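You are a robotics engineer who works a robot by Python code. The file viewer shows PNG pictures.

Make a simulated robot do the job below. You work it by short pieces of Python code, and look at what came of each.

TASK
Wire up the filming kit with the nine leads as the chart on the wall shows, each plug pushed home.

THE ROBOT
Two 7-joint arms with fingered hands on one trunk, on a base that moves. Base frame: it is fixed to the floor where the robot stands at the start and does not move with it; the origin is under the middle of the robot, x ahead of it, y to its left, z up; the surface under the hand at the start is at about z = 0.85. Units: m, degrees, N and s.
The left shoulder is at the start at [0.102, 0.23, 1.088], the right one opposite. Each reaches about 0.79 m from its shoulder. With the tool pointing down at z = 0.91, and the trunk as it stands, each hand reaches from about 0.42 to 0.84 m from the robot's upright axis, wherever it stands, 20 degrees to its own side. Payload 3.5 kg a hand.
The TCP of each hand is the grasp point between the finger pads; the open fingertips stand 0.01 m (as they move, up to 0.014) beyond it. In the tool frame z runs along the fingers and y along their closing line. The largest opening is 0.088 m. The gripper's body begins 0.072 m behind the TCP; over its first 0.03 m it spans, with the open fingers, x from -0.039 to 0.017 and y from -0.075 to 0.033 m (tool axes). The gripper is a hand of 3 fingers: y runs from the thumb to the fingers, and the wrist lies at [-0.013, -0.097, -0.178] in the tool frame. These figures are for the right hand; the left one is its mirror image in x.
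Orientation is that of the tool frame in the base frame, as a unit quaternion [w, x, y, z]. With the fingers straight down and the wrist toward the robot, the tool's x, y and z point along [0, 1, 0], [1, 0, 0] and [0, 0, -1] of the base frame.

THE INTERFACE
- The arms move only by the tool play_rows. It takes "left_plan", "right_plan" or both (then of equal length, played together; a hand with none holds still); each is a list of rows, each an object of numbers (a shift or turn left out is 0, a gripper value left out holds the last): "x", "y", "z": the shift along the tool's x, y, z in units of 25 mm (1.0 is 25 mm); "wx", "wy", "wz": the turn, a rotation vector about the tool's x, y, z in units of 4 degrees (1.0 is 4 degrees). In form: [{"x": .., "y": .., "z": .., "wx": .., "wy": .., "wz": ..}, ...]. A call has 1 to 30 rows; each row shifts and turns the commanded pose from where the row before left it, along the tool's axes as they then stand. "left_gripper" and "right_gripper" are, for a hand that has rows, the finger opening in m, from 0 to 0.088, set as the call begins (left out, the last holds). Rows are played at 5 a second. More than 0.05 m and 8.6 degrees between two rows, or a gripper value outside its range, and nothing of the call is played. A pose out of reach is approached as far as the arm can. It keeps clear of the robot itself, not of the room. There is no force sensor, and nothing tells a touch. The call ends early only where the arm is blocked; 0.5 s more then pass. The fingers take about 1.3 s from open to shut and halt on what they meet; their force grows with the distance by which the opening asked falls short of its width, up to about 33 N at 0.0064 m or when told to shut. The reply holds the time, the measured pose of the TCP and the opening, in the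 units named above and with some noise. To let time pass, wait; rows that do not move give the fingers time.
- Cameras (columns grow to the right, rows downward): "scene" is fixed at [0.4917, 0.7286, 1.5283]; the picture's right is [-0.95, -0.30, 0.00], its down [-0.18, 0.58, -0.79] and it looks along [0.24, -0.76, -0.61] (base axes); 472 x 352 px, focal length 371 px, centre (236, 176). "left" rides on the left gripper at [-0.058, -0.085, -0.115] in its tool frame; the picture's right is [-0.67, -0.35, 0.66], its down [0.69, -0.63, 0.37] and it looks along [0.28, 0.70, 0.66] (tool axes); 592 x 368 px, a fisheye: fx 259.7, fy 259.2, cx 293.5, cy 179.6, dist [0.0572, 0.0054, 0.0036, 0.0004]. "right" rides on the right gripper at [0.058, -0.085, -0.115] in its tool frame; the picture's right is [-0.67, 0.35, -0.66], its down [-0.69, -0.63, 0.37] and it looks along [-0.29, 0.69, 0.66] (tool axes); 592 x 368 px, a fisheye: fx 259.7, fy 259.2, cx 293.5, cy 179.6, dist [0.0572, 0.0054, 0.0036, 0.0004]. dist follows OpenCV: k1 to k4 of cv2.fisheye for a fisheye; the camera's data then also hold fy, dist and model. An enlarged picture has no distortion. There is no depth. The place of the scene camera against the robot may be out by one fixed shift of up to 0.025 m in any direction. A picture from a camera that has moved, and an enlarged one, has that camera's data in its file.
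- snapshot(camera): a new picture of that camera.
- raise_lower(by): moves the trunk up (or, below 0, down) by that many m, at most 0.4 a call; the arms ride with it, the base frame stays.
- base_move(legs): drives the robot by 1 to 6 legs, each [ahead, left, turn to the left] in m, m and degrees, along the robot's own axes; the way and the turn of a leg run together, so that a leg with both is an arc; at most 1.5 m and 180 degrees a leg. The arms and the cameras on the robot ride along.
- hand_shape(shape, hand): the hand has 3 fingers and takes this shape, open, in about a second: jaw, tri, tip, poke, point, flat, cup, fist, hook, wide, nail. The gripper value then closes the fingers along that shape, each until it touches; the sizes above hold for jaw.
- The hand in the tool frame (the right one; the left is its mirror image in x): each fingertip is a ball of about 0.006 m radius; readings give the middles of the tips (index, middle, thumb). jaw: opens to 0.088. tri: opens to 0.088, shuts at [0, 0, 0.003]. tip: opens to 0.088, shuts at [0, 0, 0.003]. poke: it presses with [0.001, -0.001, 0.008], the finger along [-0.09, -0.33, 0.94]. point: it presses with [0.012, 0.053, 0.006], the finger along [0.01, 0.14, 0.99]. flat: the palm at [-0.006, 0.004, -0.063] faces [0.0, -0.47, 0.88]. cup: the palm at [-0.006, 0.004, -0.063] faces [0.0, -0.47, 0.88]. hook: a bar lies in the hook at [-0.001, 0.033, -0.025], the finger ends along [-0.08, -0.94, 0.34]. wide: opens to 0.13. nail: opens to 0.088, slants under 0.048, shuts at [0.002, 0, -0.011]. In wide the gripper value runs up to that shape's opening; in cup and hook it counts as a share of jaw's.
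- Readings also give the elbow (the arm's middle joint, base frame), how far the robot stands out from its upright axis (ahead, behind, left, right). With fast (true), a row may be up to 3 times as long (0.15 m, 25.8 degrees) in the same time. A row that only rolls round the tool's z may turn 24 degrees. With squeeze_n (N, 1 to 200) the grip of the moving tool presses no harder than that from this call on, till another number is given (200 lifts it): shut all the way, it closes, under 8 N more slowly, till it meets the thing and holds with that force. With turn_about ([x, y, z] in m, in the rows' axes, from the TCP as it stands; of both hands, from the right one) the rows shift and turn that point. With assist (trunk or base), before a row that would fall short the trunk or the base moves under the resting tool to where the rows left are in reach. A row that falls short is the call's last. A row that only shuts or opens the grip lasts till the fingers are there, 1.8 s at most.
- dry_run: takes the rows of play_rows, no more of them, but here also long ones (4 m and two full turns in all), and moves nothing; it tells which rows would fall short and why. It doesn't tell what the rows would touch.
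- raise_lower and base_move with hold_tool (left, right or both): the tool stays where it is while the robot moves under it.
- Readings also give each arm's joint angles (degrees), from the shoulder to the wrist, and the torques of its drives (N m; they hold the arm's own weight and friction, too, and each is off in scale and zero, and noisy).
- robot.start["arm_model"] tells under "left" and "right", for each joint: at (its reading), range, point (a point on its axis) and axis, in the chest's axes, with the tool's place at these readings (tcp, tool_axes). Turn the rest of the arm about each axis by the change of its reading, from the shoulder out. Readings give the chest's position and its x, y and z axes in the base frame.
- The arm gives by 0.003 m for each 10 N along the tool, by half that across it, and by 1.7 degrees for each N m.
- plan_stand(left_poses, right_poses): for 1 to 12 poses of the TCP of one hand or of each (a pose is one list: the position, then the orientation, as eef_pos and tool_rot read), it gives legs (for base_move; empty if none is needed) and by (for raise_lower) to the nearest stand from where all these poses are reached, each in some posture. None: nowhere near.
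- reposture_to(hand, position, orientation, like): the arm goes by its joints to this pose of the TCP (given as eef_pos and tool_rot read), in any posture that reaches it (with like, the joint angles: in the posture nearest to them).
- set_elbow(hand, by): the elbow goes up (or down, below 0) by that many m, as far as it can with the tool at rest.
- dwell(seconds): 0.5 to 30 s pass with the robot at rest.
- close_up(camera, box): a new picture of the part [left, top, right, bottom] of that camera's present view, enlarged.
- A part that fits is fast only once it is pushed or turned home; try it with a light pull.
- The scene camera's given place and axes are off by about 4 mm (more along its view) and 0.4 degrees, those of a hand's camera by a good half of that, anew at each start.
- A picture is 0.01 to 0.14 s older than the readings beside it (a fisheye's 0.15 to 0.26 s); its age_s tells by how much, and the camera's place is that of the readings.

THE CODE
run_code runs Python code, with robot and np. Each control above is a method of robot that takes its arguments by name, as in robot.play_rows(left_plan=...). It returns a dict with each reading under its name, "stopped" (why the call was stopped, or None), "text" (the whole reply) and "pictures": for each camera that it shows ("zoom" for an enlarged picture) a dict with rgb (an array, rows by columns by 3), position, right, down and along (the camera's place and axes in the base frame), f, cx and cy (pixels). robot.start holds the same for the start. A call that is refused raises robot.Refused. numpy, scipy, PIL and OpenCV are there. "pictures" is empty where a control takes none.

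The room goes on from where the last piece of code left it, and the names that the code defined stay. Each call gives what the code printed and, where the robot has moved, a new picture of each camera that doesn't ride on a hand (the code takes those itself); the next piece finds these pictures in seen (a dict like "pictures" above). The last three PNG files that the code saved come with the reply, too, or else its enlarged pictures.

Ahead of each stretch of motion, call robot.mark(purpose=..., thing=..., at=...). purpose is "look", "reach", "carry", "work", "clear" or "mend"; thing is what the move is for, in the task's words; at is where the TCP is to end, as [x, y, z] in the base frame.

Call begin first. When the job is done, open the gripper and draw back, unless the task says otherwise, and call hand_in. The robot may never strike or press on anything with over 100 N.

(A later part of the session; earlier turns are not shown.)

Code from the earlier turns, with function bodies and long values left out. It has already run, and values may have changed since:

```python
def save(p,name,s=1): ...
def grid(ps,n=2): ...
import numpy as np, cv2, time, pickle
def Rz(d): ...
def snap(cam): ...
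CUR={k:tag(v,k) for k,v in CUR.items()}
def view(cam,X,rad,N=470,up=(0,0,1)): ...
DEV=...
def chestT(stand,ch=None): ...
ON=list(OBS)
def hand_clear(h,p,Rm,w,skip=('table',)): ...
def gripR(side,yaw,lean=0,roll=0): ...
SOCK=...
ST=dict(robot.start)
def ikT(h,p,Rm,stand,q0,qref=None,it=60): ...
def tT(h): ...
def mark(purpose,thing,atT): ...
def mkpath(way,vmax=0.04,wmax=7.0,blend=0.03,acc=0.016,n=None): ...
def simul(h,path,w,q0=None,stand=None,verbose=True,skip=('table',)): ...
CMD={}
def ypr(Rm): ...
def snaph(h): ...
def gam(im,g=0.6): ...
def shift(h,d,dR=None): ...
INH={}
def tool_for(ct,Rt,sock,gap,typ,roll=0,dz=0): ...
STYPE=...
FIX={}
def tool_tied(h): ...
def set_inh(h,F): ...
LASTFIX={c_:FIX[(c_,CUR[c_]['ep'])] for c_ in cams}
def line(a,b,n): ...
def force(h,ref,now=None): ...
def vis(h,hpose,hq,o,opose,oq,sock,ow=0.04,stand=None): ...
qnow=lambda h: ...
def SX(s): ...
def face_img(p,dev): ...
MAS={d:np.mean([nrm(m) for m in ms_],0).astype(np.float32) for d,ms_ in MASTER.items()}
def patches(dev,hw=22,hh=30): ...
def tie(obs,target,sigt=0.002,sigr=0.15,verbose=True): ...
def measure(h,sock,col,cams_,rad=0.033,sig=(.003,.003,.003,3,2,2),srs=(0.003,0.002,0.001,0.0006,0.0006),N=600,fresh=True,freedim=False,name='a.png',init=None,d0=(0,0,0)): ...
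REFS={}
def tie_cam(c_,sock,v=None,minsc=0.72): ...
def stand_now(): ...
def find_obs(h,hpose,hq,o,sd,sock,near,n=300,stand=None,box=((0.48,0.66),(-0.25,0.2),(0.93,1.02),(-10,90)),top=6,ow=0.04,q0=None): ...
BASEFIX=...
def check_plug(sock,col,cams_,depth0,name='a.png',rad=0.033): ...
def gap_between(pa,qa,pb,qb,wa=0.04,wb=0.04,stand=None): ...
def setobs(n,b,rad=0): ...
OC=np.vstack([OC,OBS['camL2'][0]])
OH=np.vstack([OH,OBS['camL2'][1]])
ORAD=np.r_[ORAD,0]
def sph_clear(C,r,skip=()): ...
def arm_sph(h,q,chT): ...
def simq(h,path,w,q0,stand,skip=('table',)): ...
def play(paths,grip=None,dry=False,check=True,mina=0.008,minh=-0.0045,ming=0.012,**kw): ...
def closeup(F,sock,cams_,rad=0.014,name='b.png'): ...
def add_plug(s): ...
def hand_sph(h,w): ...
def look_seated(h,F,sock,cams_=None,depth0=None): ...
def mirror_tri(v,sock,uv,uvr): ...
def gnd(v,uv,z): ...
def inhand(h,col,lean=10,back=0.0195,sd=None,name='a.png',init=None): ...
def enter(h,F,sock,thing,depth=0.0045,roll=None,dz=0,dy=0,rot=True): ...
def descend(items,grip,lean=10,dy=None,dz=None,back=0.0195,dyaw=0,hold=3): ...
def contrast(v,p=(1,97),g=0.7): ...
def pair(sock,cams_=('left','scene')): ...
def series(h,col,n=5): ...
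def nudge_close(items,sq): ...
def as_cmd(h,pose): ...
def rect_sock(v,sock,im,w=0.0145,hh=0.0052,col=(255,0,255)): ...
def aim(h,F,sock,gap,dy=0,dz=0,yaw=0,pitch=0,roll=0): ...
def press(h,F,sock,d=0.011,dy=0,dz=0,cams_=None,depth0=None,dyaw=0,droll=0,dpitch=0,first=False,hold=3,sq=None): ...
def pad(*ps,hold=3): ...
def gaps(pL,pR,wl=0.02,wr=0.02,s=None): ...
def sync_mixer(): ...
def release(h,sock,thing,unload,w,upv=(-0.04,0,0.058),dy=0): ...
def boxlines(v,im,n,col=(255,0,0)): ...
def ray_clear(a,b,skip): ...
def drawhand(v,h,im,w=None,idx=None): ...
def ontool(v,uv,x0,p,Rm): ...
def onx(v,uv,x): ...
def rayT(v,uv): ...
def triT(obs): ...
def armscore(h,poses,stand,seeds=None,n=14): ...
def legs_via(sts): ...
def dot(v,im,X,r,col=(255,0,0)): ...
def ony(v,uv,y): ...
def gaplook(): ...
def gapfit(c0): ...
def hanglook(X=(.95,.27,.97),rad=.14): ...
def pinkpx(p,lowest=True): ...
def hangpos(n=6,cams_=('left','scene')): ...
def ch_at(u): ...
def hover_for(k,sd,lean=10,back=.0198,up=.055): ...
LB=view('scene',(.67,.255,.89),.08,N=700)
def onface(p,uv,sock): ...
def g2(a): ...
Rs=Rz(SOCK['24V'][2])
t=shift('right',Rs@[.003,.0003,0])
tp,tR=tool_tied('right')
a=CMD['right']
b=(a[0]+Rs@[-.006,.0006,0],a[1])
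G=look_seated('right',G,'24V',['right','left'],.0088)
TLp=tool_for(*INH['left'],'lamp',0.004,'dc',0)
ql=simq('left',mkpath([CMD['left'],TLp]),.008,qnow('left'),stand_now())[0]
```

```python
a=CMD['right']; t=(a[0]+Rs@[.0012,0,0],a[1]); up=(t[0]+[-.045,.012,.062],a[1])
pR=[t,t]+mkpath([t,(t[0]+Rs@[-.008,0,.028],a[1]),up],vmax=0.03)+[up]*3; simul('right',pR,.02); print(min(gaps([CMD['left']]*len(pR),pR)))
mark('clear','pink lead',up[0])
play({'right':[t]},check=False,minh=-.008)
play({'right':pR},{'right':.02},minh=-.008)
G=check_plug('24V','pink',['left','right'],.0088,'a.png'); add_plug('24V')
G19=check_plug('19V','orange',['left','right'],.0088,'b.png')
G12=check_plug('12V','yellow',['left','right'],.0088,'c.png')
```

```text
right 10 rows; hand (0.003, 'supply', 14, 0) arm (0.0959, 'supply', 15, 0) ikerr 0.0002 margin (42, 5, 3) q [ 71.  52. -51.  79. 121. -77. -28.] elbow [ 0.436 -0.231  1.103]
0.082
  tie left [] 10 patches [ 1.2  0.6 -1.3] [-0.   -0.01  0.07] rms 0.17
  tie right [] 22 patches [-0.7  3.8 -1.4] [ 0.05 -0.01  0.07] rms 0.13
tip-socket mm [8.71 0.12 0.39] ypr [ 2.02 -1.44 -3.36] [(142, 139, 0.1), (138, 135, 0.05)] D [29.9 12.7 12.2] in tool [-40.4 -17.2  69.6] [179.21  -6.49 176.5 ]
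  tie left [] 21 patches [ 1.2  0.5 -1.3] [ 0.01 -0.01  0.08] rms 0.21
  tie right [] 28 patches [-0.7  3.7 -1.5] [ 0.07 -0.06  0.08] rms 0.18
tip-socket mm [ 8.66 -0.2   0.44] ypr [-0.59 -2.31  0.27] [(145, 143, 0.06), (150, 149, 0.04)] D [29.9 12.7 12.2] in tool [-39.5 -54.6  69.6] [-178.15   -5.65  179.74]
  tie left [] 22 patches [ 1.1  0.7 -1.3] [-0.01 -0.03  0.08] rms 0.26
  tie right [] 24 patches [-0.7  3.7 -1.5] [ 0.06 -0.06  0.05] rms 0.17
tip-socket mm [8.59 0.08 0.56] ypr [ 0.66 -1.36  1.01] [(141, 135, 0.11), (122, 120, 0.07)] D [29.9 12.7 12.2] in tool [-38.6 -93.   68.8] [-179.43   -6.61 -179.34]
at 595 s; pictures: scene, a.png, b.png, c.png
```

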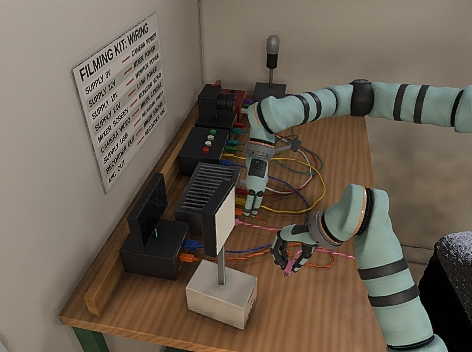

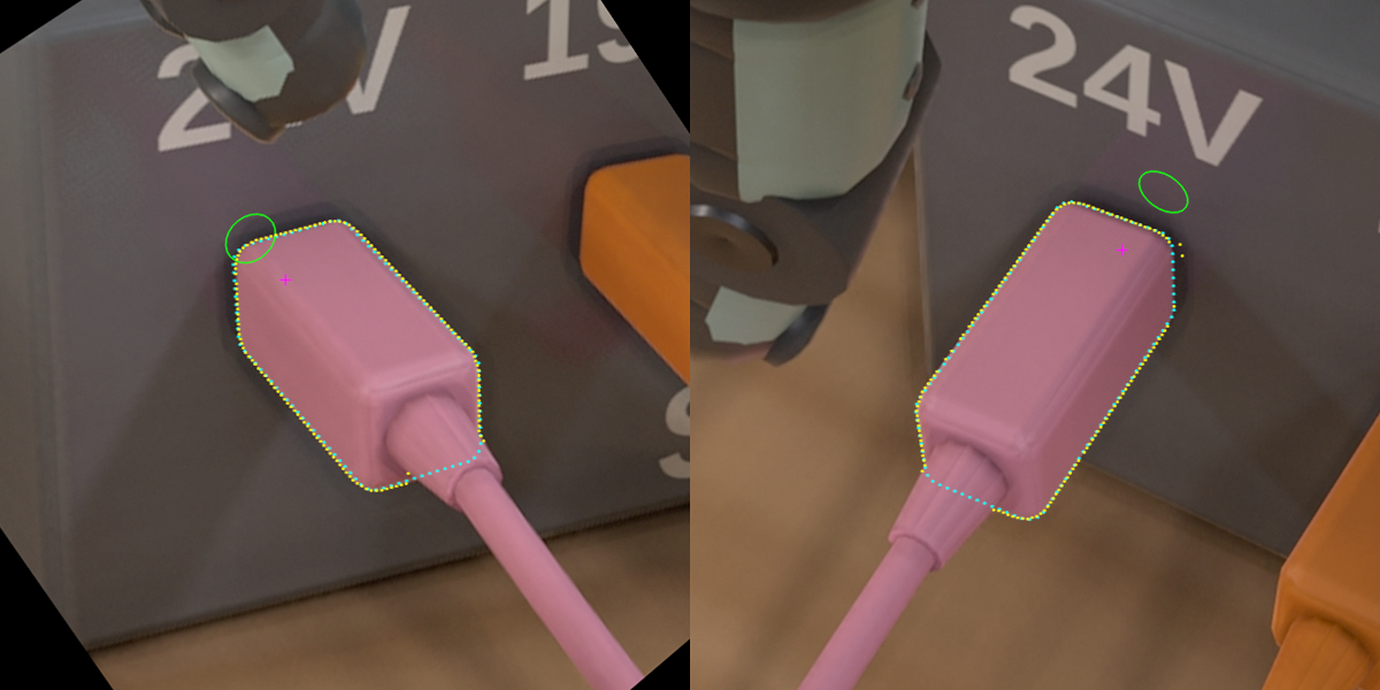

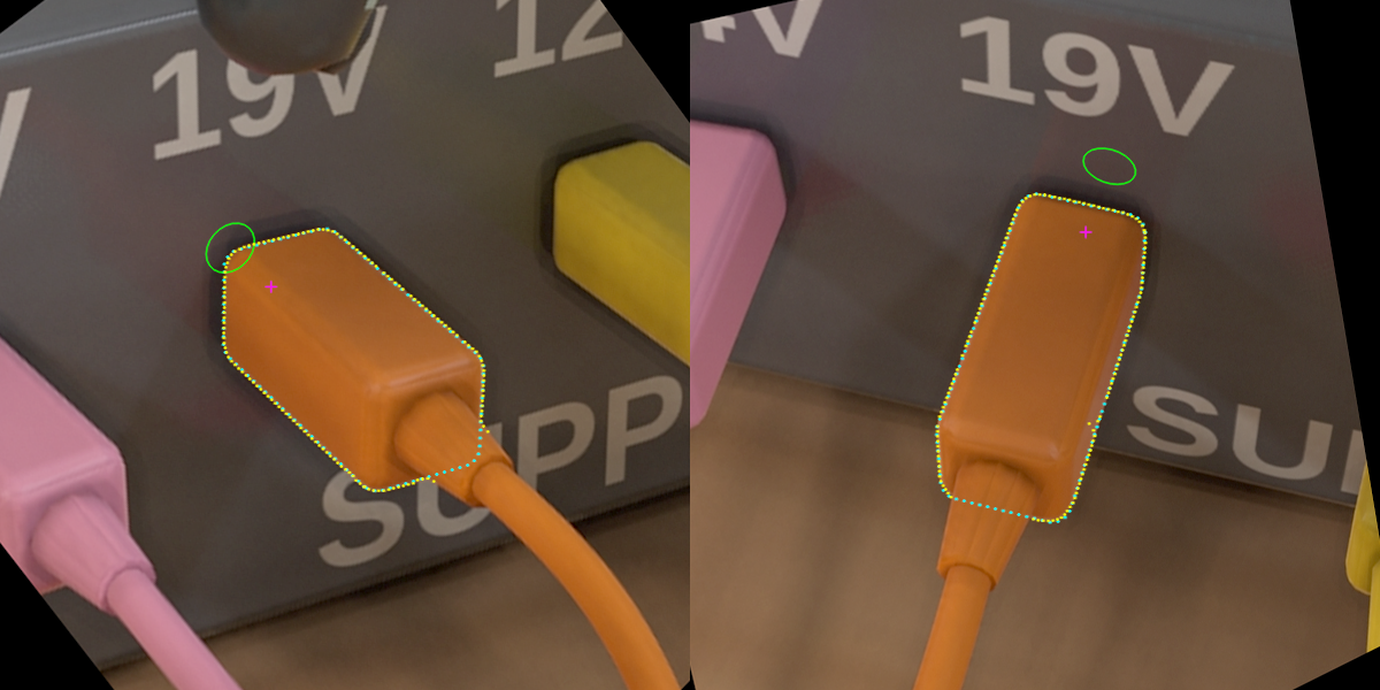

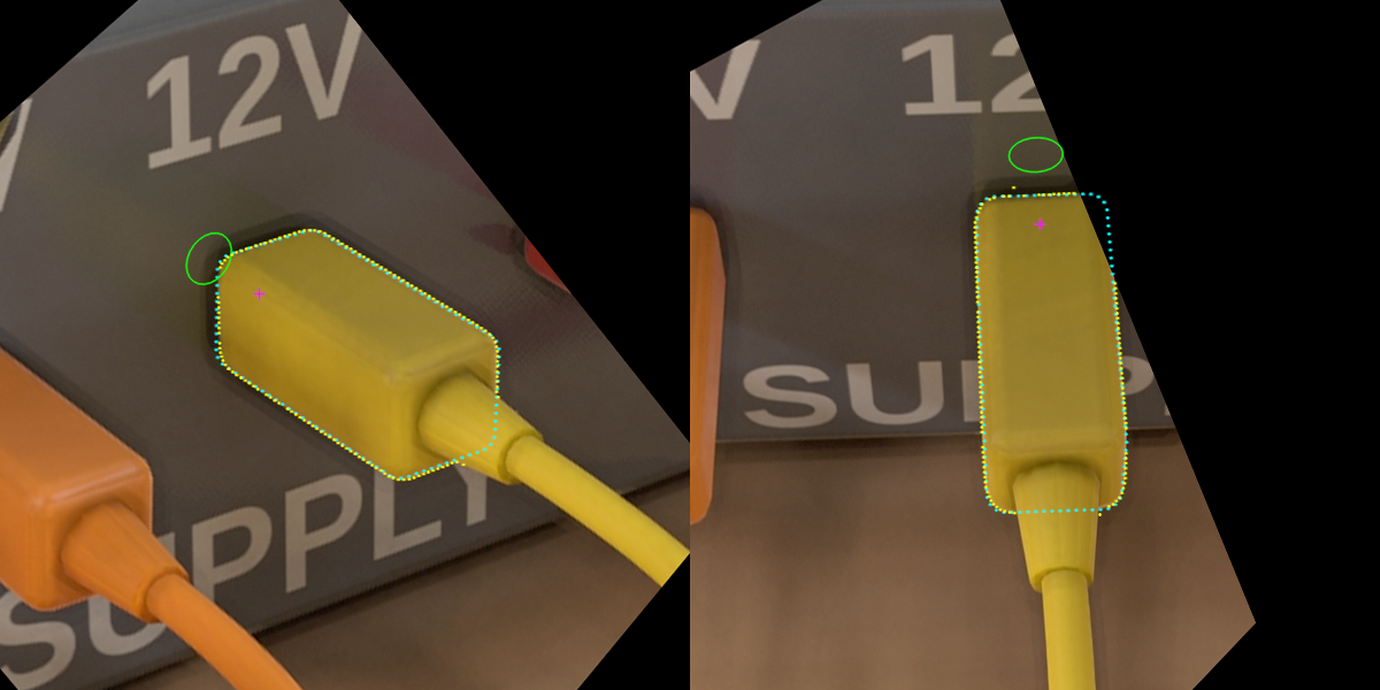

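```python
TLp=tool_for(*INH['left'],'lamp',0.004,'dc',0); Ql=Rz(SOCK['lamp'][2])
ql=simq('left',mkpath([CMD['left'],TLp]),.008,qnow('left'),stand_now())[0]
for P_,yw in [((.575,.125,.955),-25),((.56,.13,.95),-35),((.59,.135,.95),-25),((.55,.14,.945),-45)]:
    po=(np.array(P_),gripR('R',yw,8)); qo,e=ikT('right',*po,stand_now(),qnow('right')); print(P_,yw,vis('left',TLp,ql,'right',po,qo,'lamp',0.0),gap_between(TLp,ql,po,qo,.008,.01),np.degrees(qo).round(0))
```

```text
(0.575, 0.125, 0.955) -25 {'scene': [-0.0222, -0.0256], 'other': [0.0001, -0.0037], 'px': [281.0, 131.0], 'dist': np.float64(0.29), 'graze': 23, 'elev': 36} 0.078 [ 77.  55. -64. 109.  86. -67.  34.]
(0.56, 0.13, 0.95) -35 {'scene': [-0.0222, -0.0256], 'other': [-0.004, -0.0045], 'px': [279.0, 122.0], 'dist': np.float64(0.29), 'graze': 29, 'elev': 35} 0.074 [ 78.  54. -66. 113.  78. -74.  55.]
(0.59, 0.135, 0.95) -25 {'scene': [-0.0222, -0.0256], 'other': [0.0001, -0.0037], 'px': [273.0, 129.0], 'dist': np.float64(0.28), 'graze': 22, 'elev': 37} 0.065 [ 77.  52. -64. 104.  86. -67.  32.]
(0.55, 0.14, 0.945) -45 {'scene': [-0.0222, -0.0256], 'other': [-0.006, -0.0039], 'px': [274.0, 116.0], 'dist': np.float64(0.28), 'graze': 35, 'elev': 35} 0.066 [ 79.  50. -68. 115.  75. -84.  73.]
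at 595 s; pictures: none, as the robot has not moved
```

```python
po=(np.array([.607,.13,.95]),gripR('R',-20,8)); qo,e=ikT('right',*po,stand_now(),qnow('right')); print(vis('left',TLp,ql,'right',po,qo,'lamp',0.0))
PRE=(TLp[0]+Ql@[-.045,.004,.022],TLp[1]); b=CMD['left']; a=CMD['right']
pL=mkpath([b,(np.array([.54,.245,.935]),Rz(35)@TLp[1]),PRE],vmax=0.03,wmax=7,blend=.04)
pR=[a]*4+mkpath([a,po],vmax=0.02); pL,pR=pad(pL,pR); simul('left',pL,.008); simul('right',pR,.02); print(gaps(pL,pR))
mark('carry','pink lead, plug to LAMP POWER',TLp[0])
play({'left':pL+[pL[-1]]*2,'right':pR+[pR[-1]]*2},{'right':0.0},squeeze_n=13)
snap('scene'); snaph('right'); snaph('left')
for c_ in ('left','right','scene'): FIX[(c_,CUR[c_]['ep'])]=BASEFIX[c_].copy()
LW={c_:view(c_,SX('lamp')-[0,0,.004],.058,N=700) for c_ in ('left','right','scene')}
ims=[]
for c_ in ('left','right'):
    im=gam(LW[c_]['rgb'],.9).copy(); boxlines(LW[c_],im,'lampB'); dot(LW[c_],im,SX('lamp'),.003); ims.append(im)
save(grid(ims,2),'a.png',1)
```

```text
{'scene': [-0.0222, -0.0256], 'other': [0.0043, -0.0003], 'px': [270.0, 124.0], 'dist': np.float64(0.28), 'graze': 17, 'elev': 37}
left 16 rows; hand (0.0504, 'lampB', 12, 1) arm (0.085, 'table', 6, 0) ikerr 0.0 margin (36, 2, 0) q [  55.   27.  -23.   86.  113. -113.  -33.] elbow [0.298 0.482 0.984]
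right 16 rows; hand (0.0543, 'supply', 12, 0) arm (0.1473, 'lampP', 15, 9) ikerr 0.0002 margin (42, 5, 0) q [ 76.  52. -62.  98.  92. -65.  19.] elbow [ 0.443 -0.218  1.118]
[0.085, 0.091, 0.099, 0.108, 0.109, 0.099, 0.09, 0.079, 0.069, 0.068, 0.075, 0.081, 0.084, 0.084, 0.084, 0.084]
at 600 s; pictures: scene, a.png
```

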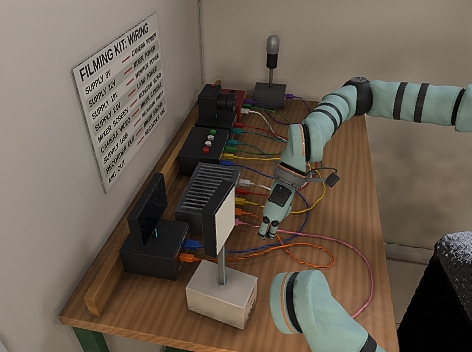

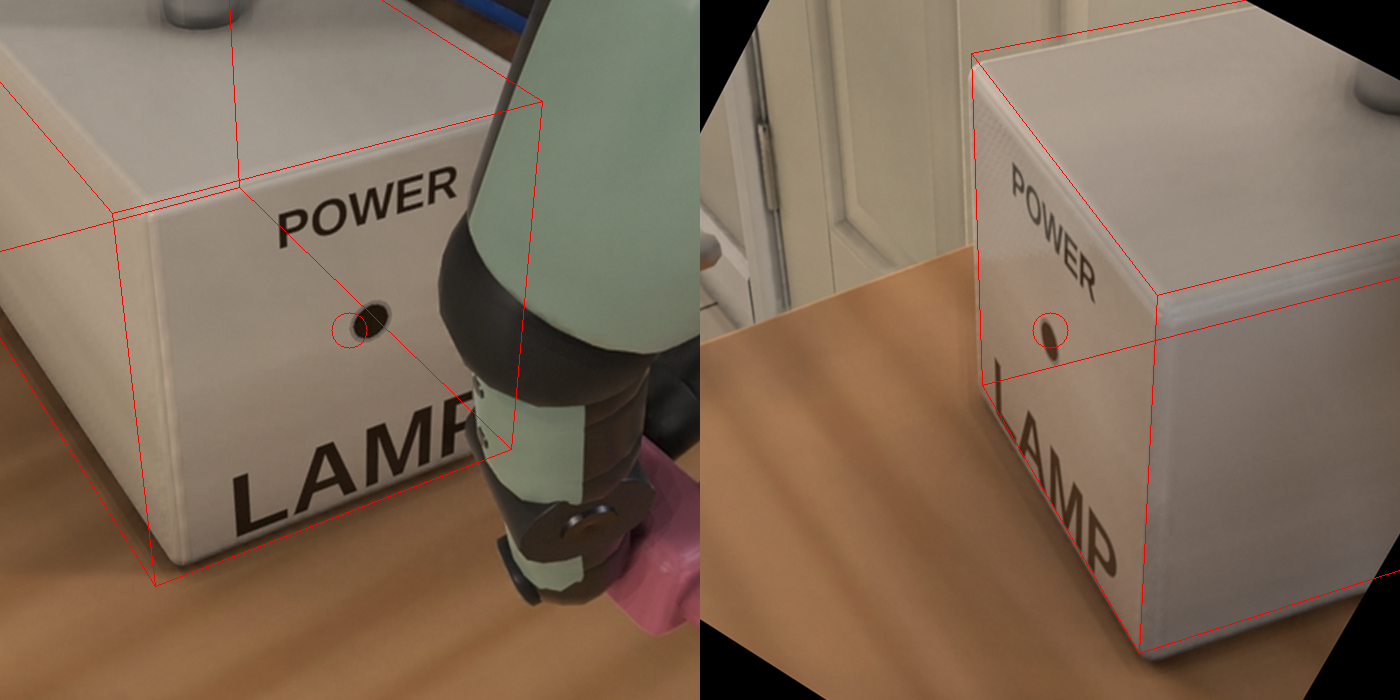

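```python
L_,R_v=LW['left'],LW['right']
def darkc(v,uv,r=32):
    g=v['rgb'].astype(float).mean(-1); y,x=np.mgrid[:g.shape[0],:g.shape[1]]; m=(np.hypot(x-uv[0],y-uv[1])<r); th=(np.median(g[m&(np.hypot(x-uv[0],y-uv[1])>r*.8)])+g[m].min())/2; m&=g<th; return x[m].mean(),y[m].mean()
hl,hr=darkc(L_,(370,321)),darkc(R_v,(349,340)); Xh,e=triT([(L_,hl),(R_v,hr)]); print(hl,hr,Xh,e)
for n,u1,u2 in [('L top',(232,475),(295,359)),('L bot',(239,536),(298,412)),('P bot',(280,248),(314,193)),('R bot',(457,196),(396,304)),('M botR',(442,462),(381,540))]:
    print(n,triT([(L_,u1),(R_v,u2)]))
a_,b_=gnd(L_,(148,198),.921),gnd(L_,(2,8),.921); print('left top edge',a_,b_,np.degrees(np.arctan2(*(b_-a_)[[1,0]])))
a_,b_=gnd(L_,(170,198),.921),gnd(L_,(490,118),.921); print('front top edge',a_,b_,np.degrees(np.arctan2(*(a_-b_)[[1,0]]))-90)
a_,b_=gnd(R_v,(278,66),.921),gnd(R_v,(555,8),.921); print('far top edge',a_,b_,np.degrees(np.arctan2(*(b_-a_)[[1,0]])))
a_,b_=gnd(LB,(2,270),.921),gnd(LB,(470,440),.921); print('scene left edge',a_,b_,np.degrees(np.arctan2(*(a_-b_)[[1,0]])))
a_,b_=gnd(LB,(123,36),.921),gnd(LB,(598,195),.921); print('scene right edge',a_,b_,np.degrees(np.arctan2(*(a_-b_)[[1,0]])))
```

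```text
(np.float64(370.34234234234236), np.float64(320.9234234234234)) (np.float64(349.16144578313254), np.float64(341.03614457831327)) [0.6241 0.2569 0.89  ] [0.32, 0.32]
L top (array([0.6292, 0.2823, 0.8673]), [0.73, 0.73])
L bot (array([0.6291, 0.2822, 0.8541]), [0.16, 0.16])
P bot (array([0.6274, 0.2725, 0.9087]), [0.19, 0.19])
R bot (array([0.6217, 0.2407, 0.9086]), [0.2, 0.2])
M botR (array([0.6206, 0.2434, 0.8562]), [1.16, 1.16])
left top edge [0.6345 0.2905 0.921 ] [0.7124 0.2708 0.921 ] -14.13886321914627
front top edge [0.6325 0.2881 0.921 ] [0.621  0.2351 0.921 ] -12.193561148191009
far top edge [0.6328 0.2922 0.921 ] [0.6846 0.2833 0.921 ] -9.733641740182692
scene left edge [0.7447 0.2726 0.921 ] [0.6347 0.2929 0.921 ] -10.44248294971153
scene right edge [0.7366 0.2016 0.921 ] [0.6204 0.2221 0.921 ] -9.987403804983655
at 600 s; pictures: none, as the robot has not moved
```

```python
SOCK['lamp']=(.6241,.2569,-10.4); Ql=Rz(-10.4); print(DEV['lampd'],STYPE['lamp'])
LC=SX('lamp')+Ql@[.06,0,0]; setobs('lampB',(np.array([*LC[:2],.8855]),np.array([.06,.036,.0355]),Ql),0)
for n in ('lampS','lampP'):
    i=ON.index(n); print(n,OC[i],OH[i],ORAD[i])
fi={}
for v,uv in ((L_,hl),(R_v,hr)):
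    key=(v['cam'],v['ep']); tie([(v,'lamp',np.array(uv))],'lamp',sigr=0.02); fi[v['cam']]=face_img(v,'lampd')
M=fi['left'].copy(); bg=cv2.GaussianBlur(cv2.morphologyEx(M,cv2.MORPH_CLOSE,np.ones((45,45),np.uint8)),(0,0),6); Mn=np.clip(M/bg-1,-1,0.05)/0.75
Mr=fi['right']; bg=cv2.GaussianBlur(cv2.morphologyEx(Mr,cv2.MORPH_CLOSE,np.ones((45,45),np.uint8)),(0,0),6); Mrn=np.clip(Mr/bg-1,-1,0.05)/0.7
save(grid([g2(M),g2(Mr),g2(Mn+1.5),g2(Mrn+1.5)],4),'a.png',1)
```

```text
['lamp'] dc
lampS [0.686 0.249 0.98 ] [0.007 0.007 0.06 ] 0.0
lampP [0.685 0.249 1.09 ] [0.011 0.041 0.05 ] 0.0
  tie left ['lamp'] 0 patches [ 0.2  2.  -1.6] [0. 0. 0.] rms 0.03
  tie right ['lamp'] 0 patches [-1.   0.6  0. ] [0. 0. 0.] rms 0.02
at 600 s; pictures: a.png
```

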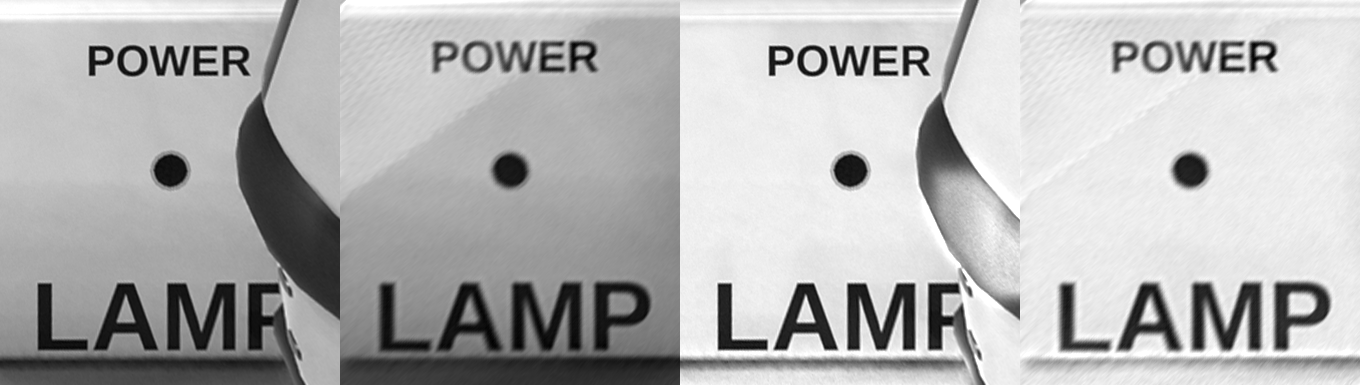

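```python
Mm=Mn.copy().astype(np.float32); y,x=np.mgrid[:Mm.shape[0],:Mm.shape[1]]
occ=(x>np.interp(y,[0,80,95,150,200,260,280,385],[275,256,250,228,235,262,246,246]))
Ms=cv2.warpAffine(Mrn.astype(np.float32),np.array([[1/1.02,0,169.5-175/1.02],[0,1,1.0]]),(Mm.shape[1],Mm.shape[0]),borderMode=cv2.BORDER_REPLICATE); Mm[occ]=Ms[occ]; MAS['lampd']=Mm
save(g2(Mm+1.5),'b.png',1); print(len(patches('lampd')))
for c_ in ('left','right'):
    FIX[(c_,CUR[c_]['ep'])]=BASEFIX[c_].copy(); tie_cam(c_,'lamp'); LASTFIX[c_]=FIX[(c_,CUR[c_]['ep'])].copy()
fx=LASTFIX['left'].copy()
GL,i1=inhand('left','pink',init=INH['left']); save(i1,'a.png',.8)
p,Rm=tool_for(*INH['left'],'lamp',.005,'dc',0); t=as_cmd('left',(p-fx[:3],Rm)); b=CMD['left']
pL=mkpath([b,(t[0]+Ql@[-.015,0,.004],t[1]),t],vmax=0.016,acc=.006,blend=.02)+[t]*4; simul('left',pL,.008); print(min(gaps(pL,[CMD['right']]*len(pL))),t[0],ypr(t[1]))
```

```text
31
  tie left ['lamp'] 29 patches [ 0.   2.  -1.9] [0.02 0.02 0.02] rms 0.09
  tie right ['lamp'] 31 patches [ 0.3  3.7 -2.5] [-0.03 -0.07 -0.03] rms 1.03
left [(57, 51, 0.06)] nominal [ 3.6 -0.2  5.7] [ -0.22 -12.97 179.22] in tool [3.8 0.7 6.3] [ -0.25 -11.06 179.5 ] w 0.004
left 10 rows; hand (0.0178, 'lampB', 12, 5) arm (0.0666, 'lampP', 15, 5) ikerr 0.0001 margin (43, 2, 5) q [  60.   20.  -23.   70.  109. -111.  -41.] elbow [0.324 0.444 0.998]
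0.062 [0.5908 0.2613 0.8962] [ -11.14  -11.27 -179.48]
at 600 s; pictures: b.png, a.png
```

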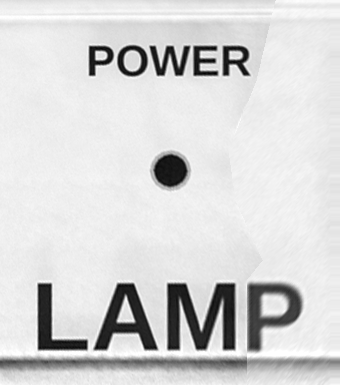

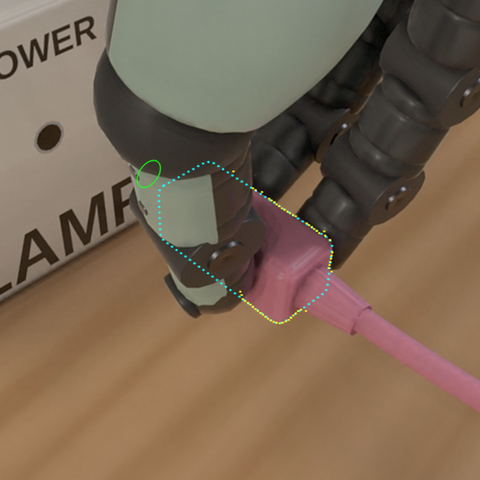

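```python
print(ST['left_fingertips'])
play({'left':pL}); print(ST['left_fingertips'],ST['left_width'])
F=measure('left','lamp','pink',['left','right'])
```

```text
[[-0.006, 0.0103, 0.0037], [0.0097, 0.0099, 0.003], [-0.0002, -0.0113, 0.0026]]
[[-0.006, 0.0103, 0.0037], [0.0097, 0.0099, 0.003], [-0.0002, -0.0113, 0.0026]] 0.004
  tie left [] 13 patches [ 0.5  2.2 -1.5] [0.01 0.03 0.04] rms 0.36
  tie right ['lamp'] 25 patches [ 0.2  3.7 -2.3] [-0.06 -0.06 -0.05] rms 0.62
  sigma tip mm [0.15 0.38 0.45] deg [2.  1.1 0.9] fix {'left': [0.5, 2.2, -1.5], 'right': [0.2, 3.8, -2.4]}
tip-socket mm [-5.17  1.63  2.42] ypr [ 1.37 -1.25  0.09] [(58, 53, 0.06), (18, 17, 0.09)] D [29.9 12.7 12.2] in tool [ 3.1 -1.   4.4] [  -2.02  -10.23 -179.89]
at 603 s; pictures: scene, a.png
```

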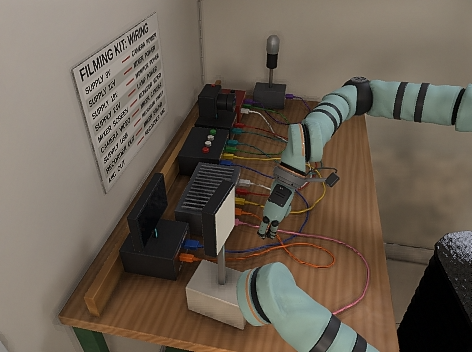

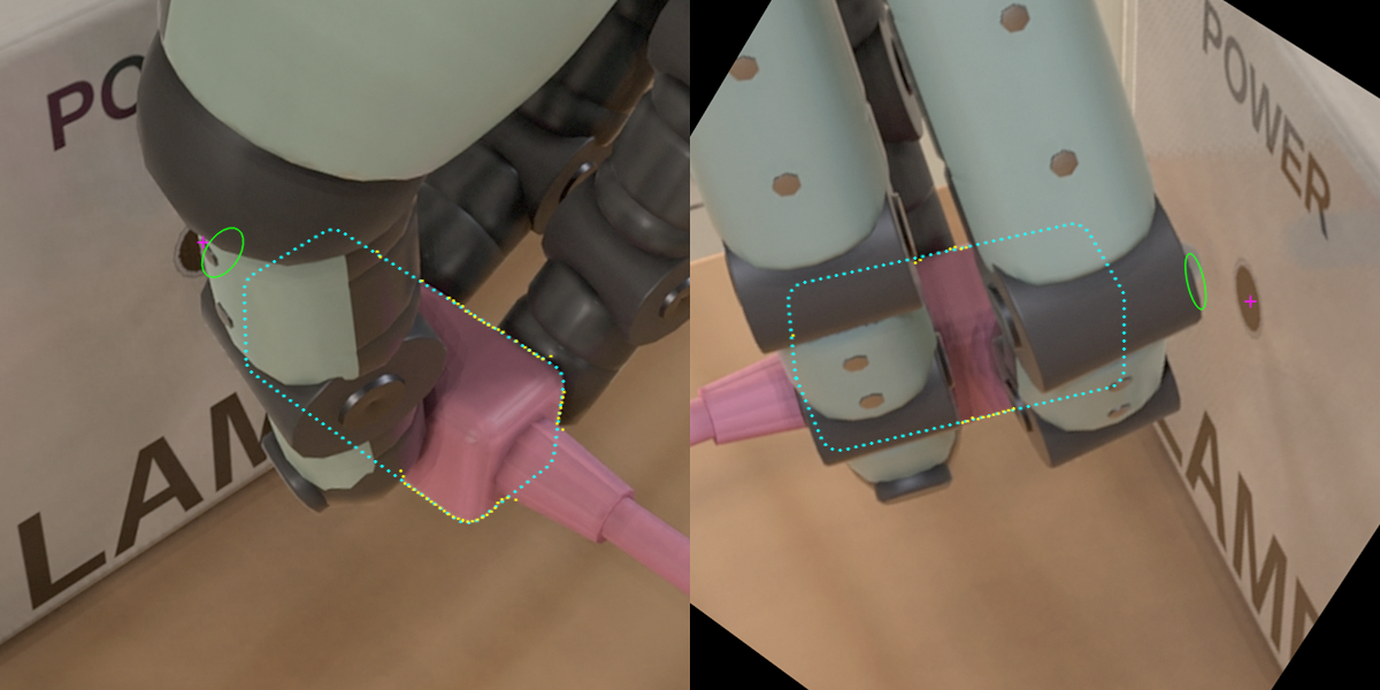

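```python
set_inh('left',F); t=aim('left',F,'lamp',.002,dy=0,dz=-.0002,roll=0)
play({'left':line(CMD['left'],t,3)+[t]*4},check=False)
F=measure('left','lamp','pink',['left','right']); closeup(F,'lamp',['left','right'],rad=.012)
```

```text
tie left [] 15 patches [ 0.1  1.8 -1.5] [0.01 0.02 0.03] rms 0.5
  tie right [] 21 patches [ 0.3  3.7 -2.4] [-0.04 -0.04 -0.01] rms 0.47
  sigma tip mm [0.17 0.38 0.48] deg [2.  1.2 0.9] fix {'left': [0.1, 1.9, -1.5], 'right': [0.4, 3.8, -2.5]}
tip-socket mm [-2.19 -1.13 -0.07] ypr [ 0.73 -0.45  0.29] [(55, 50, 0.06), (17, 14, 0.1)] D [29.9 12.7 12.2] in tool [ 3.3 -0.8  4.7] [  -2.54   -9.63 -179.29]
at 605 s; pictures: scene, a.png, b.png
```

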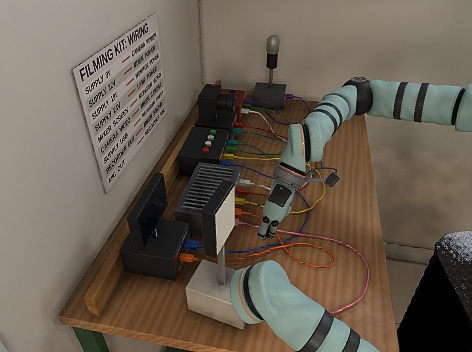

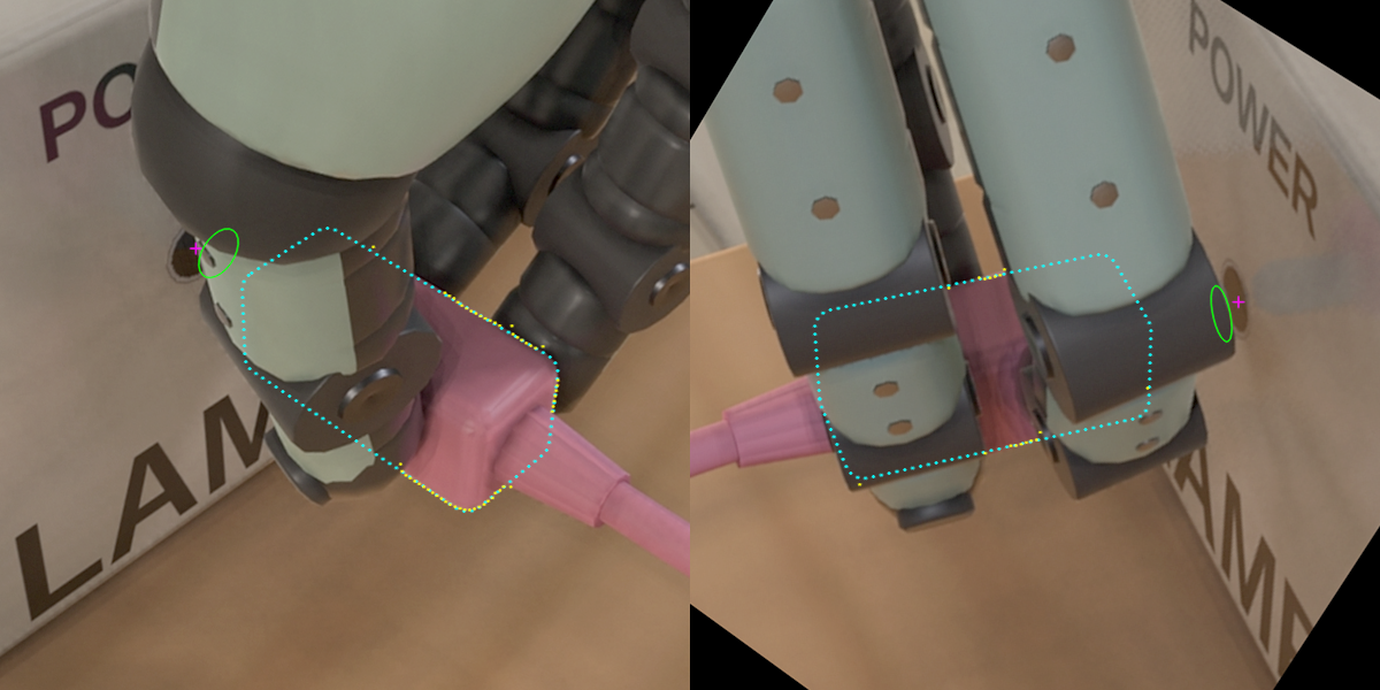

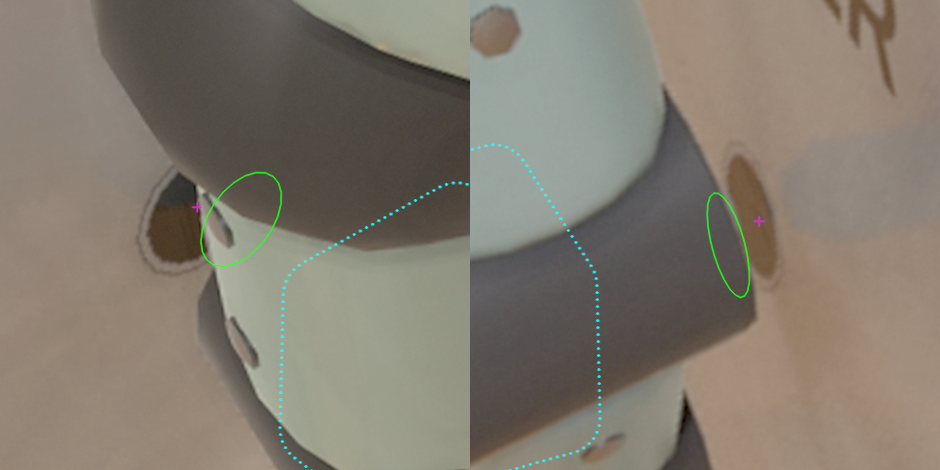

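```python
enter('left',F,'lamp','pink lead, plug into LAMP POWER',depth=0.0028,dy=.0003,dz=-.0002,rot=False)
F=measure('left','lamp','pink',['left','right']); closeup(F,'lamp',['left','right'],rad=.012)
```

```text
force [ 3.4 -0.4 -0.4] w 0.004
  tie left [] 11 patches [-0.1  2.1 -2.3] [0.01 0.03 0.01] rms 0.06
  tie right [] 13 patches [ 0.5  3.6 -2.7] [ 0.03 -0.03  0.02] rms 0.2
  sigma tip mm [0.18 0.45 0.51] deg [1.9 1.2 1. ] fix {'left': [-0.1, 2.1, -2.2], 'right': [0.6, 3.7, -2.8]}
tip-socket mm [ 1.14 -0.33 -0.74] ypr [ 0.77  0.52 -0.02] [(57, 52, 0.05), (19, 17, 0.1)] D [29.9 12.7 12.2] in tool [ 2.8 -0.9  4.6] [  -2.6   -10.52 -179.61]
at 607 s; pictures: scene, a.png, b.png
```

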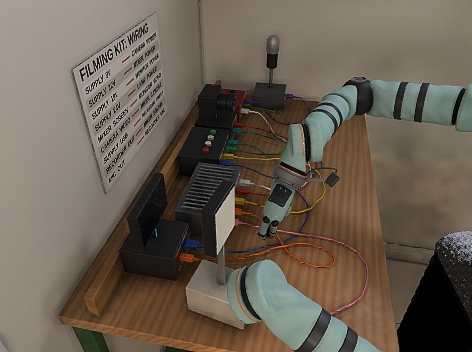

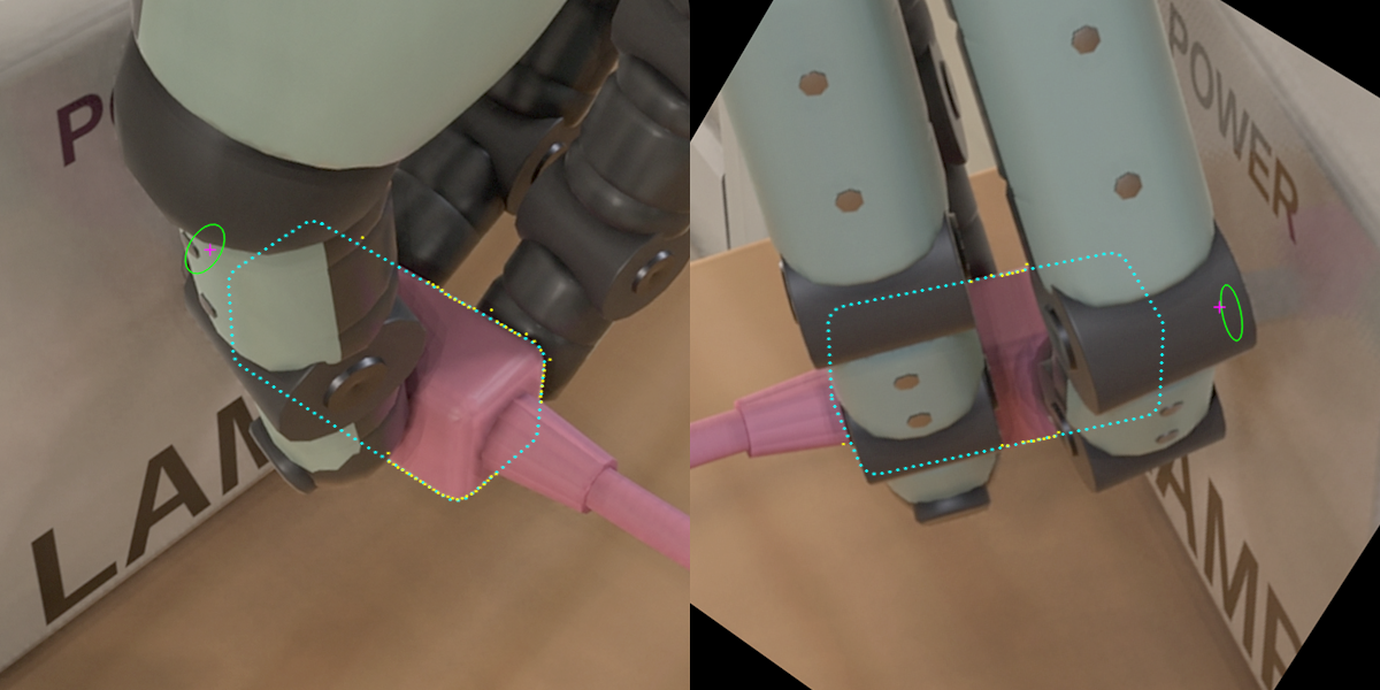

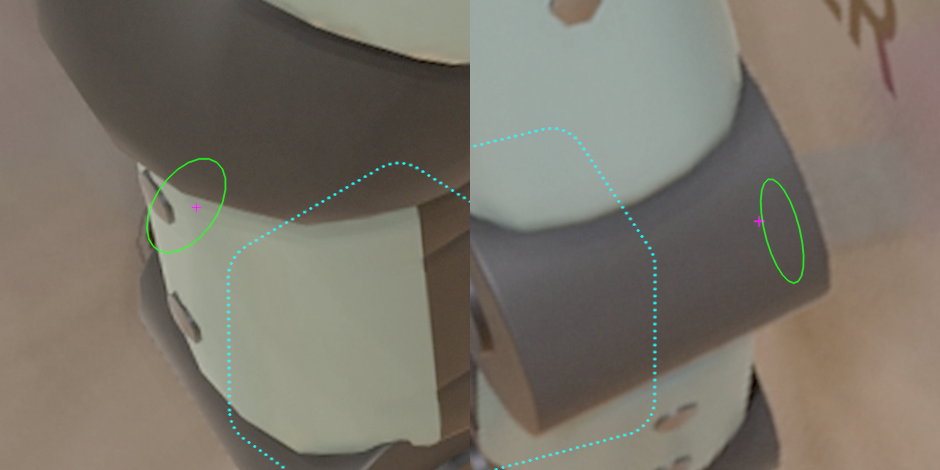

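```python
setobs('lampS',(np.array([*LC[:2],.98]),np.array([.0001,.0001,.06]),np.eye(3)),.007)
setobs('lampP',(np.array([*LC[:2],1.09]),np.array([.011,.041,.05]),Ql),0)
a=CMD['right']
for xl,yl,yw,ln in [(.028,-.018,-31,0),(.028,-.02,-35,5),(.032,-.02,-31,0),(.03,-.02,-40,0)]:
    Xb=np.r_[(LC+Ql@[xl,yl,0])[:2],.926]; Rb=gripR('R',yw,ln)
    pR=mkpath([a,(np.array([.67,.165,.965]),Rb),(Xb+[-.002,-.008,.028],Rb),(Xb,Rb)],vmax=.02,acc=.006,blend=.025)
    print(Xb); q=simul('right',pR,0.0,skip=('table','lampB')); print(min(gaps([CMD['left']]*len(pR),pR)))
play({'right':pR},dry=True)
```

```text
[0.7074 0.2233 0.926 ]
right 12 rows; hand (0.0006, 'lampP', 9, 7) arm (0.0221, 'lampP', 15, 11) ikerr 0.0002 margin (44, 4, 11) q [ 85.  23. -60.  46.  99. -64.   4.] elbow [ 0.458 -0.062  1.109]
0.06
[0.707  0.2213 0.926 ]
right 12 rows; hand (-0.0014, 'lampP', 33, 11) arm (0.016, 'lampP', 15, 11) ikerr 0.0001 margin (47, 4, 0) q [ 85.  25. -63.  54.  89. -62.  16.] elbow [ 0.459 -0.072  1.109]
0.06
[0.711  0.2206 0.926 ]
right 12 rows; hand (0.0019, 'lampP', 9, 7) arm (0.0241, 'lampP', 15, 11) ikerr 0.0002 margin (43, 4, 11) q [ 85.  22. -60.  45. 100. -64.   3.] elbow [ 0.458 -0.06   1.109]
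0.06
[0.709 0.221 0.926]
right 12 rows; hand (0.0002, 'lampP', 9, 7) arm (0.0195, 'lampP', 15, 11) ikerr 0.0002 margin (47, 2, 11) q [ 85.  24. -62.  52.  91. -62.  20.] elbow [ 0.459 -0.07   1.109]
0.06
DRY ok
at 607 s; pictures: scene
```

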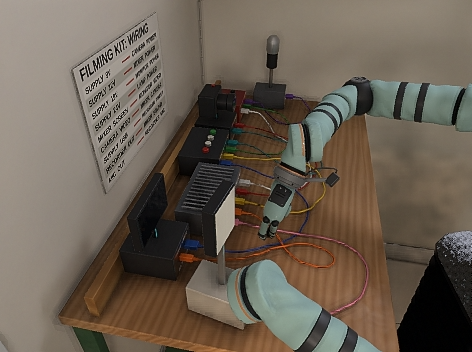

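```python
_hsB=hand_sph
def hand_sph(h,w):
    s=_hsB(h,w); sg=1 if h=='right' else -1
    ex=np.array([[.011*sg,.020,-.070,.009],[-.015*sg,.022,-.068,.009],[.006*sg,-.004,-.086,.015],[-.014*sg,-.004,-.086,.015],[.004*sg,-.025,-.098,.017],[-.016*sg,-.025,-.098,.017]])
    return np.vstack([s[:-4],ex,s[-4:]])
res_=[]
for xl in (.03,.042):
  for yl in (-.016,-.022):
    for yw in (-10,-25,-40):
      for ro in (-10,-20,-28):
        for ln in (0,-10,10):
            Rb=gripR('R',yw,ln,ro); Xb=np.r_[(LC+Ql@[xl,yl,0])[:2],.9275]-Rb@[0,0,.003]+[0,0,-.003]
            c1=min(hand_clear('right',Xb+[0,0,z],Rb,0.0,('table','lampB')) for z in (0,.015))
            s=hand_sph('right',0); low=(Xb+s[:,:3]@Rb.T)[:,2]-s[:,3]; m=np.ones(len(s),bool); m[[0,12,24]]=False
            q,e=ikT('right',Xb,Rb,stand_now(),qnow('right'),it=40); ca=sph_clear(*arm_sph('right',q,chestT(stand_now()))[:2])
            res_.append((min(c1[0],ca[0]) if e<1e-3 else -1,xl,yl,yw,ro,ln,c1[1],np.degrees(q[3]).round(0),round(low[m].min()-.921,4)))
for r in sorted(res_,reverse=True)[:14]: print(r)
```

```text
(0.0278, 0.042, -0.022, -25, -28, -10, 'lampS', np.float64(46.0), np.float64(-0.0001))
(0.0261, 0.042, -0.016, -25, -28, -10, 'lampS', np.float64(45.0), np.float64(-0.0001))
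(0.0252, 0.042, -0.022, -25, -20, -10, 'lampP', np.float64(42.0), np.float64(0.0021))
(0.0236, 0.042, -0.022, -40, -28, -10, 'lampP', np.float64(65.0), np.float64(-0.0001))
(0.0231, 0.042, -0.016, -25, -20, -10, 'lampP', np.float64(40.0), np.float64(0.0021))
(0.023, 0.042, -0.022, -25, -10, -10, 'lampP', np.float64(30.0), np.float64(0.0046))
(0.0221, 0.042, -0.016, -25, -10, -10, 'lampP', np.float64(27.0), np.float64(0.0046))
(0.0211, 0.042, -0.022, -25, -28, 0, 'lampP', np.float64(60.0), np.float64(-0.0))
(0.0201, 0.042, -0.016, -40, -28, -10, 'lampP', np.float64(63.0), np.float64(-0.0001))
(0.0197, 0.042, -0.022, -10, -28, 0, 'lampS', np.float64(37.0), np.float64(-0.0))
(0.0184, 0.03, -0.022, -40, -28, -10, 'lampS', np.float64(69.0), np.float64(-0.0001))
(0.0183, 0.042, -0.016, -10, -28, 0, 'lampS', np.float64(35.0), np.float64(-0.0))
(0.0182, 0.042, -0.022, -10, -20, 0, 'lampS', np.float64(34.0), np.float64(0.0021))
(0.0179, 0.042, -0.022, -40, -20, -10, 'lampP', np.float64(61.0), np.float64(0.0021))
at 607 s; pictures: none, as the robot has not moved
```

```python
Rb=gripR('R',-25,-10,-16); s=hand_sph('right',0.0); lowz=((s[:,:3]@Rb.T)[:,2]-s[:,3]).min()
Xc=np.r_[(LC+Ql@[.041,-.017,0])[:2],0]-Rb@[0,0,.003]*[1,1,0]; Xc[2]=.921-lowz; print(Xc,lowz)
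a=CMD['right']
pR=mkpath([a,(np.array([.685,.15,.96]),gripR('R',-24,-5,-12)),(Xc+[0,-.012,.025],Rb),(Xc+[0,0,.004],Rb)],vmax=.022,acc=.006,blend=.025)
simul('right',pR,0.0); print(min(gaps([CMD['left']]*len(pR),pR)),[hand_clear('right',p,R_,0,('table',))[:2] for p,R_ in pR])
mark('reach','lamp',Xc)
play({'right':pR+[pR[-1]]*2}); REFS['right']=dict(ST); print(tT('right')[0],ST['right_fingertips'])
snap('scene'); snaph('right'); v1=view('scene',Xc+[0,0,.05],.1,N=600); v2=view('right',Xc,.05,N=600); save(grid([gam(v1['rgb'],.8),gam(v2['rgb'],.8)],2),'a.png',1)
```

```text
[0.7205 0.221  0.932 ] -0.010993798047403157
right 12 rows; hand (0.004, 'lampB', 24, 11) arm (0.0794, 'lampP', 15, 11) ikerr 0.0001 margin (36, 4, 11) q [ 79.  22. -47.  38. 118. -61. -25.] elbow [ 0.454 -0.073  1.084]
0.056 [(0.066, 'lampP'), (0.0608, 'lampP'), (0.0547, 'lampP'), (0.0482, 'lampP'), (0.042, 'lampP'), (0.0335, 'lampP'), (0.0223, 'lampP'), (0.0177, 'lampP'), (0.0226, 'lampP'), (0.0137, 'lampB'), (0.0067, 'lampB'), (0.004, 'lampB')]
[0.7195 0.2213 0.9382] [[0.0028, -0.0032, 0.0012], [-0.0089, 0.0055, 0.0043], [-0.0039, 0.0008, 0.0004]]
at 610 s; pictures: scene, a.png
```

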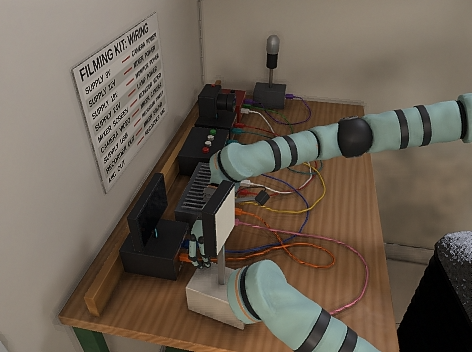

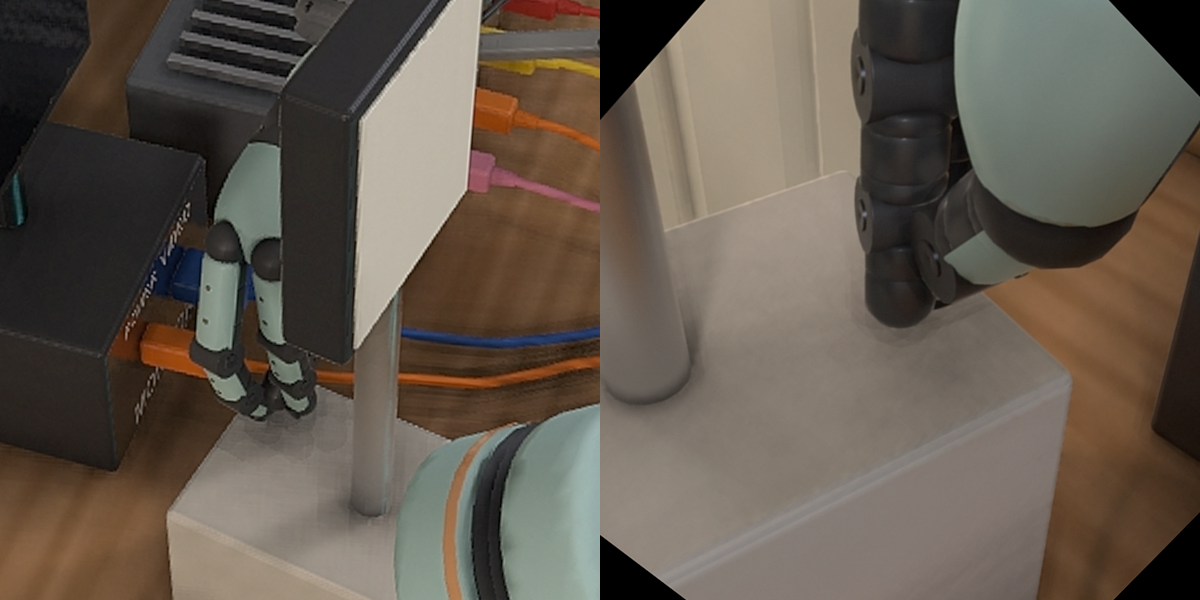

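```python
a=CMD['right']; b=(a[0]+[0,0,-.0115],a[1]); mark('work','lamp',b[0])
play({'right':line(a,b,4)+[b]*3},check=False,minh=-.012); print(force('right',REFS['right']),force('left',REFS['left']),tT('right')[0],ST['right_fingertips'])
F=measure('left','lamp','pink',['left'],sig=(.001,.001,.001,1,1,1),init=(F['c'],F['R']))
snaph('right'); v2=view('right',Xc,.05,N=600); save(gam(v2['rgb'],.8),'b.png',.8)
```

```text
[ -1.3  -0.2 -12.9] [1.7 0.1 0.2] [0.7187 0.2221 0.9333] [[0.0028, -0.0032, 0.0012], [-0.0101, 0.0039, 0.0039], [-0.0044, 0.0018, -0.0007]]
  tie left [] 11 patches [-0.3  2.1 -1.8] [0.02 0.03 0.01] rms 0.07
  sigma tip mm [0.31 0.58 0.61] deg [0.9 0.8 0.7] fix {'left': [-0.3, 2.1, -1.8]}
tip-socket mm [ 1.24 -0.15 -0.53] ypr [0.61 0.43 0.17] [(63, 57, 0.06)] D [29.9 12.7 12.2] in tool [ 3.1 -1.   4.5] [  -2.43  -10.49 -179.45]
at 612 s; pictures: scene, a.png, b.png
```

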